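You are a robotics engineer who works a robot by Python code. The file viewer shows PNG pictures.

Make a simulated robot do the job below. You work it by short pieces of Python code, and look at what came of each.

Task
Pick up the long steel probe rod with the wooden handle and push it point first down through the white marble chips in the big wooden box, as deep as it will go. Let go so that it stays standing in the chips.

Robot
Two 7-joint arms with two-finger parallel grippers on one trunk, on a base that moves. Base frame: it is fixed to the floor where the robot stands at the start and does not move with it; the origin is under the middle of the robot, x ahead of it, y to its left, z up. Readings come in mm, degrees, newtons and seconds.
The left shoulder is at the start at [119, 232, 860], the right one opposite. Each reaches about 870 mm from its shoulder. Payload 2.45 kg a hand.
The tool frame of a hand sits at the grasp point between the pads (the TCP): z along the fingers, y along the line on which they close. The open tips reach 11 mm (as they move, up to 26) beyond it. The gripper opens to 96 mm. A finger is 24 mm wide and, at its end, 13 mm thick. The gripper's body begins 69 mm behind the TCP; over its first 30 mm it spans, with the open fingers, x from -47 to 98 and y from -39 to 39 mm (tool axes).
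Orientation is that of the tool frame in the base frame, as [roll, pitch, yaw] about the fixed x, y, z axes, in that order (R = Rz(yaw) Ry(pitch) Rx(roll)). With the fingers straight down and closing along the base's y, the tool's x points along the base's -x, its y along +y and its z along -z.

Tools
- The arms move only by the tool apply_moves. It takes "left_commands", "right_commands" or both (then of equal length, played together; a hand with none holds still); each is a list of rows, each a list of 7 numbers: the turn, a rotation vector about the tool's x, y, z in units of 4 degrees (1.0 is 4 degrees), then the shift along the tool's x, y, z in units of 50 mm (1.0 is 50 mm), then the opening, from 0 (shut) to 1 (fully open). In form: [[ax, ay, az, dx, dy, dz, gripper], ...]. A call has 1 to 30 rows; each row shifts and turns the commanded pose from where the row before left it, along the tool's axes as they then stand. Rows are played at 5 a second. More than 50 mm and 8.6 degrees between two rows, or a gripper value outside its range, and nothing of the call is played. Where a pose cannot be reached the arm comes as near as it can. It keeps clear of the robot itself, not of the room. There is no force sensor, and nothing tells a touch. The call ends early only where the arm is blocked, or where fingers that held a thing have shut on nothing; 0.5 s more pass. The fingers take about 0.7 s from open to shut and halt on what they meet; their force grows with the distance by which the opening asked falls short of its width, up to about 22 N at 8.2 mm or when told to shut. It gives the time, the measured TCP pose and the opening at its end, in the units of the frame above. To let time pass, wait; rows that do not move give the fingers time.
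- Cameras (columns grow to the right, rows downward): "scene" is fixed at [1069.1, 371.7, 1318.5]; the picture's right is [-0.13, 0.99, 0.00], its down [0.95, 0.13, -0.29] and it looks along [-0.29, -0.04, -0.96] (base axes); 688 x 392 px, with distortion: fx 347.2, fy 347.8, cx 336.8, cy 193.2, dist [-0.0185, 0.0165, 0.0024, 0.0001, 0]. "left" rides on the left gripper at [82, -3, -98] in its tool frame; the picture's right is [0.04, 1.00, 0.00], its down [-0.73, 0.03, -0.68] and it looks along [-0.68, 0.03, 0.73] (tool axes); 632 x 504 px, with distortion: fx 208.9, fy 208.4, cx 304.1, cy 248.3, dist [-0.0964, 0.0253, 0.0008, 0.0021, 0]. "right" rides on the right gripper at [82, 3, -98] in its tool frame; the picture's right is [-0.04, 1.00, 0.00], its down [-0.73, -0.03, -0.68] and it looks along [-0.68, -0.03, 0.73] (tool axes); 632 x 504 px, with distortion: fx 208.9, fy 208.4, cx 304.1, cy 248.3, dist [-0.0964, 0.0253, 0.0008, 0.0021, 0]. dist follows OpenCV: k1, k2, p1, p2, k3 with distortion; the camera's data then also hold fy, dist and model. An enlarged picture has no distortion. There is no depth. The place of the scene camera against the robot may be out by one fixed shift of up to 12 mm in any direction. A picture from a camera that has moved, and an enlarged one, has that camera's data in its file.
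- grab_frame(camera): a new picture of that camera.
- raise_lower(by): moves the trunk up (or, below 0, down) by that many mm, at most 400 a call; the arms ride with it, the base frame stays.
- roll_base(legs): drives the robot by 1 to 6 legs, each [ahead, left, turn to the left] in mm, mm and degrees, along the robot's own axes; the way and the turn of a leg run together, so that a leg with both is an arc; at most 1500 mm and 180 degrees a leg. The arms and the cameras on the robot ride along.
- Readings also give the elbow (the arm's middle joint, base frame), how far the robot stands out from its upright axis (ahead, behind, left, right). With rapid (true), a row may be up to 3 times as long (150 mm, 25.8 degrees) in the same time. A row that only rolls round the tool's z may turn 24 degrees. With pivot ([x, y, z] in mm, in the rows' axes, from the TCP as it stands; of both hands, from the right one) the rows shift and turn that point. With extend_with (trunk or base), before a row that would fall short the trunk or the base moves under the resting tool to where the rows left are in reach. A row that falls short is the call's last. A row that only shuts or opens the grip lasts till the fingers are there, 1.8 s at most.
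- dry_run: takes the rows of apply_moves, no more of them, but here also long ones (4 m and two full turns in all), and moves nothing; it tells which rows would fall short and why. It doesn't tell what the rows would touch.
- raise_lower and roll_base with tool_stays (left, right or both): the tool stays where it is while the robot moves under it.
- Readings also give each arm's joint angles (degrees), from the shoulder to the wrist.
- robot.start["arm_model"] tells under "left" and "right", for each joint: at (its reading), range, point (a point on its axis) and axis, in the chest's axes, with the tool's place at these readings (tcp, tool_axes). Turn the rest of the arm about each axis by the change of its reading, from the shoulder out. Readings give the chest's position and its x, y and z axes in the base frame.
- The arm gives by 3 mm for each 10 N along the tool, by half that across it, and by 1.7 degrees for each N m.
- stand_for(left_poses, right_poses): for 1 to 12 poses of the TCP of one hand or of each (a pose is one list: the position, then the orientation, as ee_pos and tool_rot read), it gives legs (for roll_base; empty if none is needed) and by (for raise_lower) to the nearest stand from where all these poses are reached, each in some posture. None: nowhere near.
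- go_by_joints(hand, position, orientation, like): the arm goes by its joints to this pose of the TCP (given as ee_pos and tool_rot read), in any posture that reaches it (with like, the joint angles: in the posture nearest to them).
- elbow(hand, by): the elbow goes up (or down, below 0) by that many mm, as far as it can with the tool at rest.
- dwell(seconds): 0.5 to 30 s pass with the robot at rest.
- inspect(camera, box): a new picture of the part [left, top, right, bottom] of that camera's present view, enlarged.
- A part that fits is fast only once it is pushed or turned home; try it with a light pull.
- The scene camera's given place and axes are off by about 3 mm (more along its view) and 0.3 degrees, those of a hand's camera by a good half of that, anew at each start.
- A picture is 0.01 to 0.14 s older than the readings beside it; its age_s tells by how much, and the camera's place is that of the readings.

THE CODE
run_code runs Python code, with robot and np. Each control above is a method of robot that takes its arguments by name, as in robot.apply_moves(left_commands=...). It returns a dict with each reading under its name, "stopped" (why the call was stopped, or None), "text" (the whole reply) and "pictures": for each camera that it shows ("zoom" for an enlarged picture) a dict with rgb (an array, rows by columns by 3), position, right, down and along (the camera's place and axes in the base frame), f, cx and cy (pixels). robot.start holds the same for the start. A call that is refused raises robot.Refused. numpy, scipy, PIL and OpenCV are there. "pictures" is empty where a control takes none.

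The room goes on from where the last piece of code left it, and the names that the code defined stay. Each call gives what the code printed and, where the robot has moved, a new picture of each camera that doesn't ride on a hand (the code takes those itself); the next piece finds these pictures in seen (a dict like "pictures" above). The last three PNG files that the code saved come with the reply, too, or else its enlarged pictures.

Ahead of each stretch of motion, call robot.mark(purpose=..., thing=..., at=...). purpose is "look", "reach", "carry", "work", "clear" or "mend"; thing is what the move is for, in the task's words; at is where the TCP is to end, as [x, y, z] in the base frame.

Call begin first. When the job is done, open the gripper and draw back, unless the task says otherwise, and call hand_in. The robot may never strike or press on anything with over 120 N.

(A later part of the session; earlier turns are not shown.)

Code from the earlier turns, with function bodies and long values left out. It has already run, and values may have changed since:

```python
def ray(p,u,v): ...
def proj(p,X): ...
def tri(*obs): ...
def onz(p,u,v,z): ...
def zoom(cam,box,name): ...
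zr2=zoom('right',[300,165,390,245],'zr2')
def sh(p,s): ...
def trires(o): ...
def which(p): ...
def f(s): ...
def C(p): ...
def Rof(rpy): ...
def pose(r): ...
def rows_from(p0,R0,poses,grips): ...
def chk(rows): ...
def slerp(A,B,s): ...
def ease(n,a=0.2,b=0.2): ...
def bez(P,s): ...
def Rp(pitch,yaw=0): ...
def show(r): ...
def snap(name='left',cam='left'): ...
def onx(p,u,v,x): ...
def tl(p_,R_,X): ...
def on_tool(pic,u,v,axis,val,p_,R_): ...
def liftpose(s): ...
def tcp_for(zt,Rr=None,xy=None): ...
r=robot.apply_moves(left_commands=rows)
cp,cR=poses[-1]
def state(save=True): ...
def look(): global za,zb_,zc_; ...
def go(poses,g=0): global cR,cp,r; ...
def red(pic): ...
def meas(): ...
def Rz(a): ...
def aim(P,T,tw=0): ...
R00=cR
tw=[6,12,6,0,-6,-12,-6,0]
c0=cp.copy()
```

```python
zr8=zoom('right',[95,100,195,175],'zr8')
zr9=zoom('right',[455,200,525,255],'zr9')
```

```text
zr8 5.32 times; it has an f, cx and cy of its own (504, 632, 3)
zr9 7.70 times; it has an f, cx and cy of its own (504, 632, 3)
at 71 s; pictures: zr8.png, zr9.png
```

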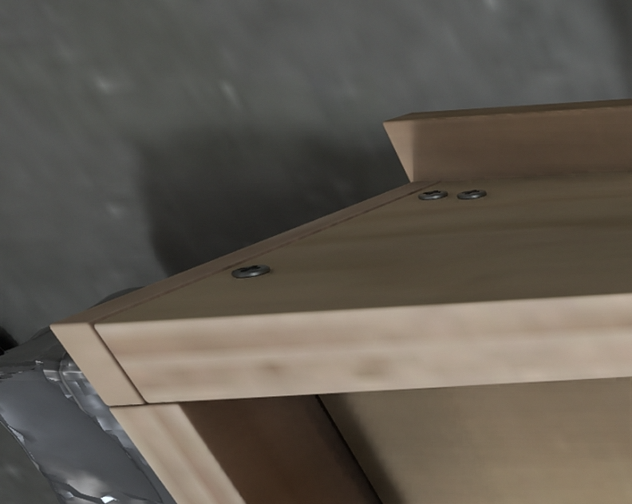

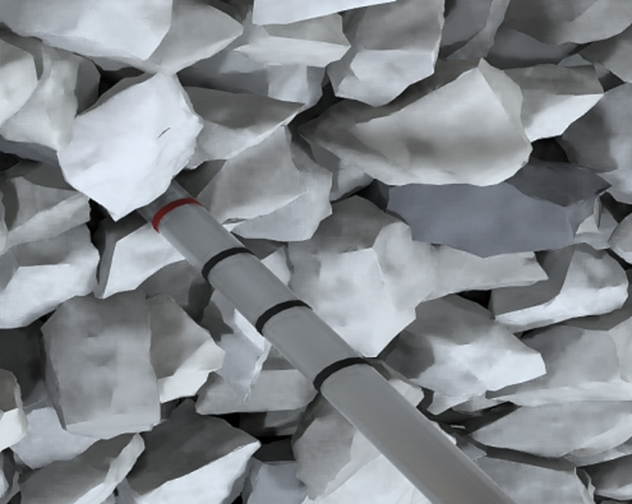

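```python
print('rim',tri((zr8,50,326),(zr2,200,413)),tri((zr8,148,403),(zr2,233,462)))
print('wall bottom',tri((zr8,413,181),(zr2,168,151)))
print('plate top',tri((zr8,383,122),(zr2,162,106)),'plate bottom',tri((zr8,412,113),(zr2,161,86)))
for uv in [(176,215),(229,264),(283,318),(342,376)]: print(onx(zr9,*uv,765.6))
def on_vert(pic,u,v,xy):
    o,d=ray(pic,u,v);t=(np.array(xy)-o[:2])@d[:2]/(d[:2]@d[:2]);return (o+t*d).round(1)
for uv in [(176,215),(229,264),(283,318),(342,376)]: print(on_vert(zr9,*uv,[765,618]))
```

```text
rim (array([583.7,   4.8, 273.6]), [0.9, 0.9]) (array([601.6,  14.8, 273.2]), [0.7, 0.7])
wall bottom (array([582.5,   5.7, 120.6]), [0.5, 0.5])
plate top (array([566.5,   3.4, 118.4]), [0.5, 0.5]) plate bottom (array([566.3,   4. , 102.2]), [0.5, 0.5])
[765.6 623.2 216. ]
[765.6 623.1 236.5]
[765.6 622.1 257.3]
[765.6 621.3 278. ]
[762.9 619.5 219.6]
[763.  619.5 239.8]
[763.4 619.1 259.9]
[763.8 618.9 279.9]
at 71 s; pictures: none, as the robot has not moved
```

```python
robot.mark(purpose='clear',thing='probe rod',at=[655,610,600])
c0=cp.copy()
go([(c0+[0,0,d],cR) for d in [3,6,8.5,10,10.5,11.5,13,15]],[0,0,0,0,0.36,0.46,0.56,0.66])
look();meas();show(r)
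```

```text
t 74.0 stopped None lag [ 1.2  2.1 -1. ] rot [ 0.  -0.2 -0.1] tip(no slip) [760.2 619.8 122. ] w 63.3
red ring [764.  619.1 215.7] [2.0, 2.0] in tool [  1.2  -2.  227.3] tip z 115.7
{'stopped': None, 'time_s': 74.0, 'left_ee_pos': [765.2, 620.7, 443.0], 'left_tool_rot': [179.9, 0.0, 179.9], 'left_grip_width': 63.3, 'left_joint angles': [73.0, 41.5, -51.3, 81.6, 57.0, -88.8, 28.6], 'left_elbow': [467.7, 749.5, 675.5], 'robot x, y, heading': [146.5, 305.1, 0.1], 'chest position': [255.8, 307.2, 868.3]}
at 74 s; pictures: scene, a.png, b.png, c.png
```

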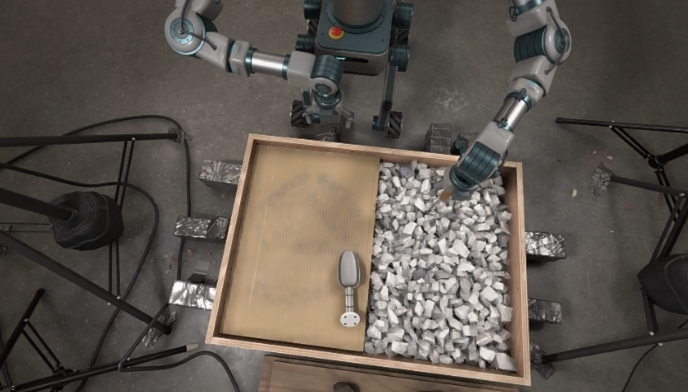

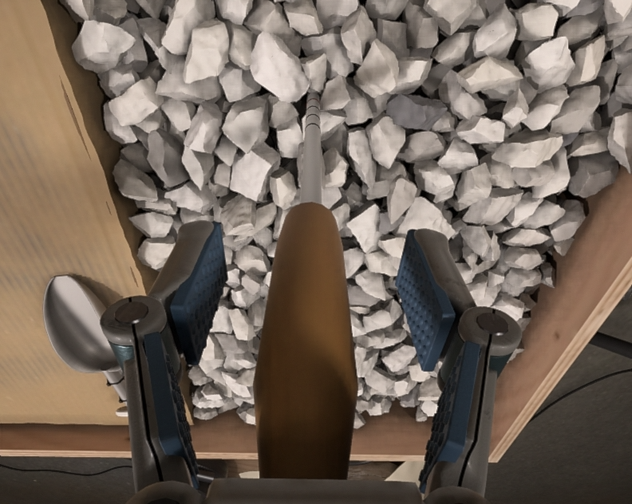

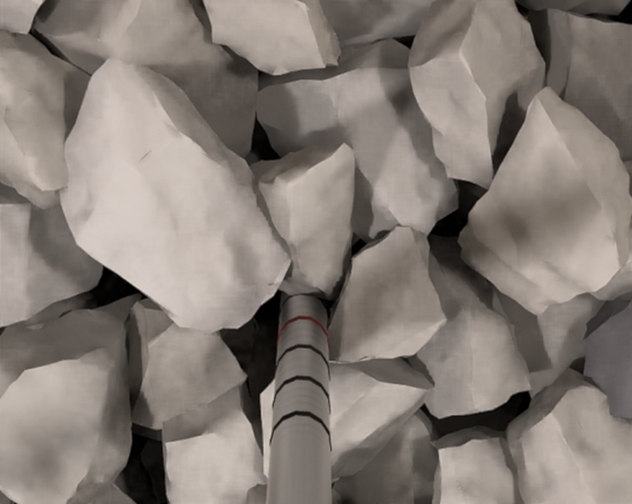

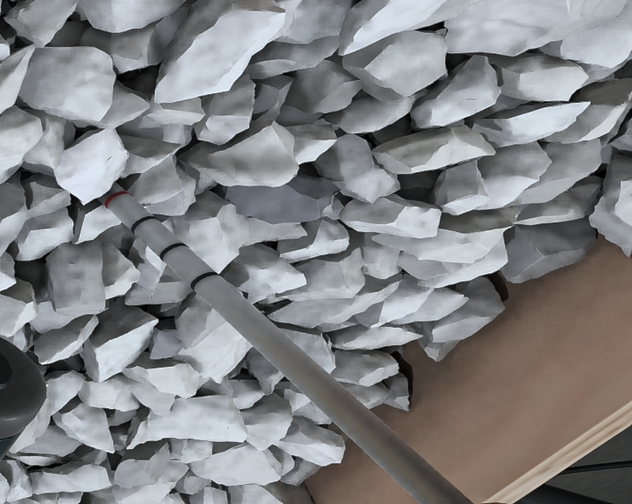

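```python
import time
def handle(pic):
    a=pic['rgb'].astype(float);m=(a[...,0]>1.45*a[...,1])&(a[...,1]>1.3*a[...,2])
    m[:, :230]=0;m[:,400:]=0;m[440:]=0
    ys,xs=np.nonzero(m);return np.array([np.percentile(ys,0.5),xs.mean(),m[380].sum()])
h0=handle(za);time.sleep(0.5);look();h1=handle(za);print(h0,h1)
if np.abs(h1-h0).max()<4:
    c0=cp.copy();E=np.array([655,600,590.])
    ss=ease(12,0.3,0.25)
    poses=[(bez([c0,c0+[0,0,110],c0+[5,0,150],E],s),cR) for s in ss]
    print(np.array([q for q,_ in poses]).round(0))
    gr=[min(1,0.66+0.12*(i+1)) for i in range(12)]
    d=robot.dry_run(left_commands=rows_from(cp,cR,poses,gr));print(d['text'])
    if 'every row is in reach' in d['text']:
        robot.mark(purpose='clear',thing='probe rod',at=E.tolist())
        go(poses,gr);show(r)
        f1=snap('a');f2=snap('b','right');f3=zoom('scene',[400,165,500,235],'c')
```

```text
[126.         305.90179296  95.        ] [125.         306.91298635  94.        ]
[[764. 619. 452.]
 [764. 619. 469.]
 [764. 619. 493.]
 [763. 618. 519.]
 [759. 618. 540.]
 [753. 616. 558.]
 [743. 615. 571.]
 [729. 612. 581.]
 [708. 609. 587.]
 [684. 605. 590.]
 [664. 602. 590.]
 [655. 600. 590.]]
every row is in reach
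t 81.8 stopped None lag [-1.1  3.2 -1.1] rot [-0.1 -0.2 -0.1] tip(no slip) [648.9 601.7 267.9] w 96.0
{'stopped': None, 'time_s': 81.8, 'left_ee_pos': [653.9, 603.2, 588.9], 'left_tool_rot': [-180.0, 0.0, 179.9], 'left_grip_width': 96.0, 'left_joint angles': [75.4, 58.1, -47.3, 118.0, 72.3, -102.9, 49.4], 'left_elbow': [425.5, 818.5, 739.3], 'robot x, y, heading': [146.5, 305.1, 0.1], 'chest position': [255.6, 307.4, 868.3]}
c 5.54 times; it has an f, cx and cy of its own (389, 688, 3)
at 82 s; pictures: scene, a.png, b.png, c.png
```

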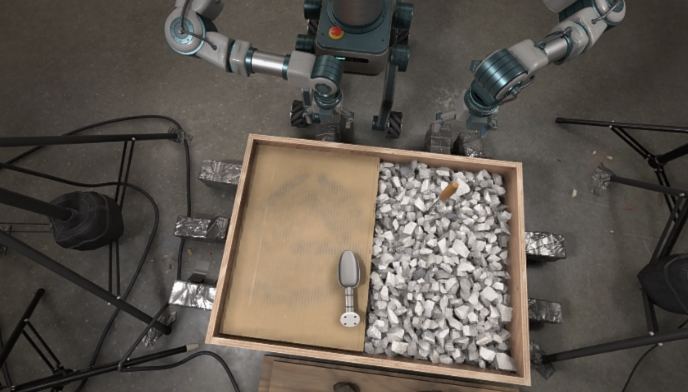

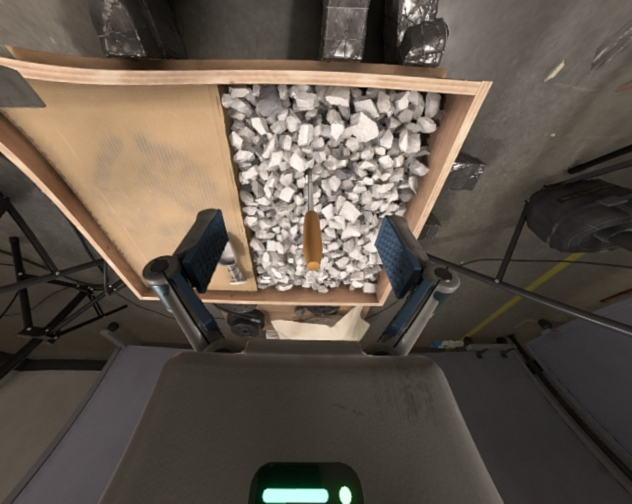

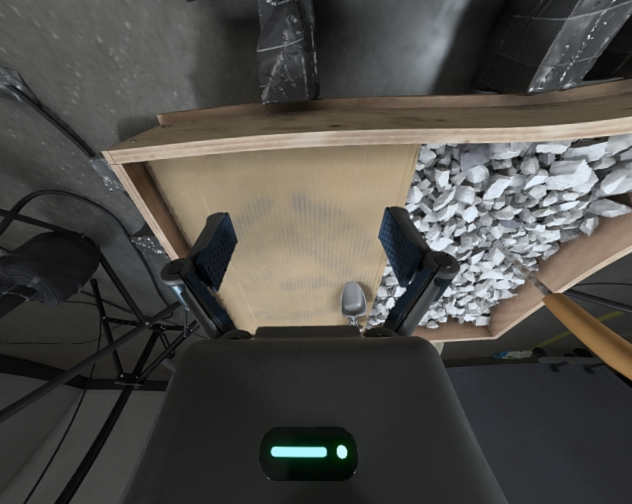

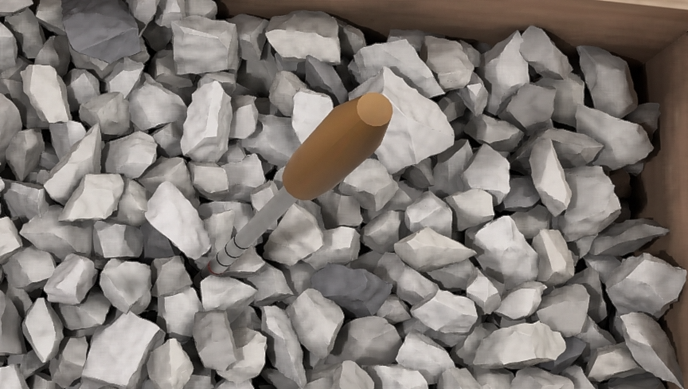

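```python
X,e=tri((f1,313.5,266),(C(f3),374,109));print('butt',X,e,'lean',np.degrees(np.arctan(np.linalg.norm(X[:2]-[764,619])/(X[2]-218))))
robot.dwell(seconds=2)
f4=zoom('scene',[400,165,500,235],'c');f5=zoom('scene',[190,110,580,392],'a')
```

```text
butt [762.4 618.  515.5] [1.3, 1.3] lean 0.3633748274361119
c 5.54 times; it has an f, cx and cy of its own (389, 688, 3)
a 1.38 times; it has an f, cx and cy of its own (389, 688, 3)
at 89 s; pictures: scene, c.png, a.png
```

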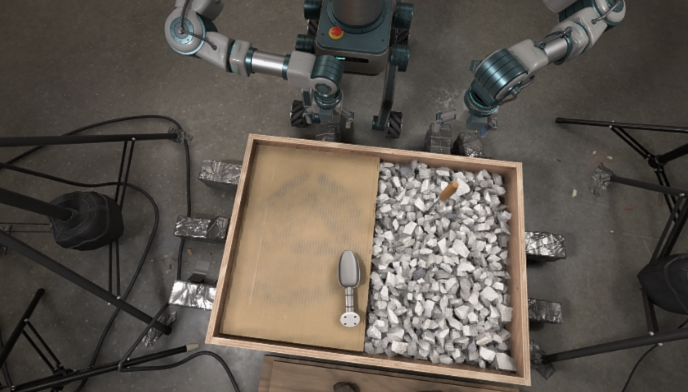

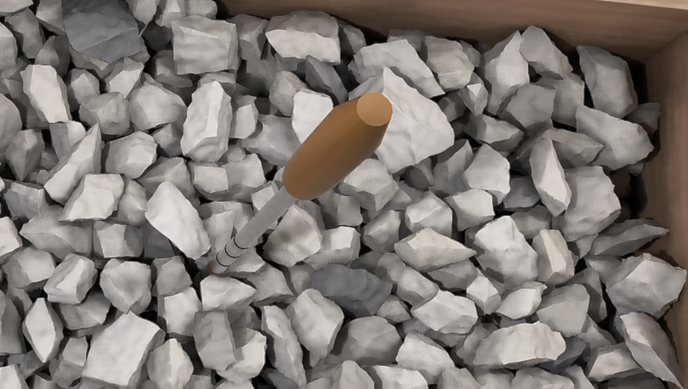

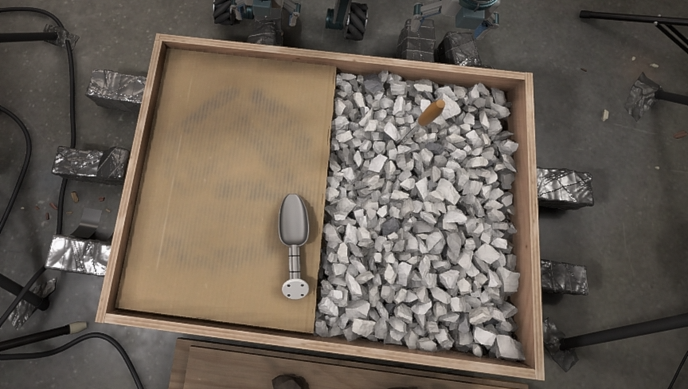

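Request:
hand_in()

```text
Handed in.
```

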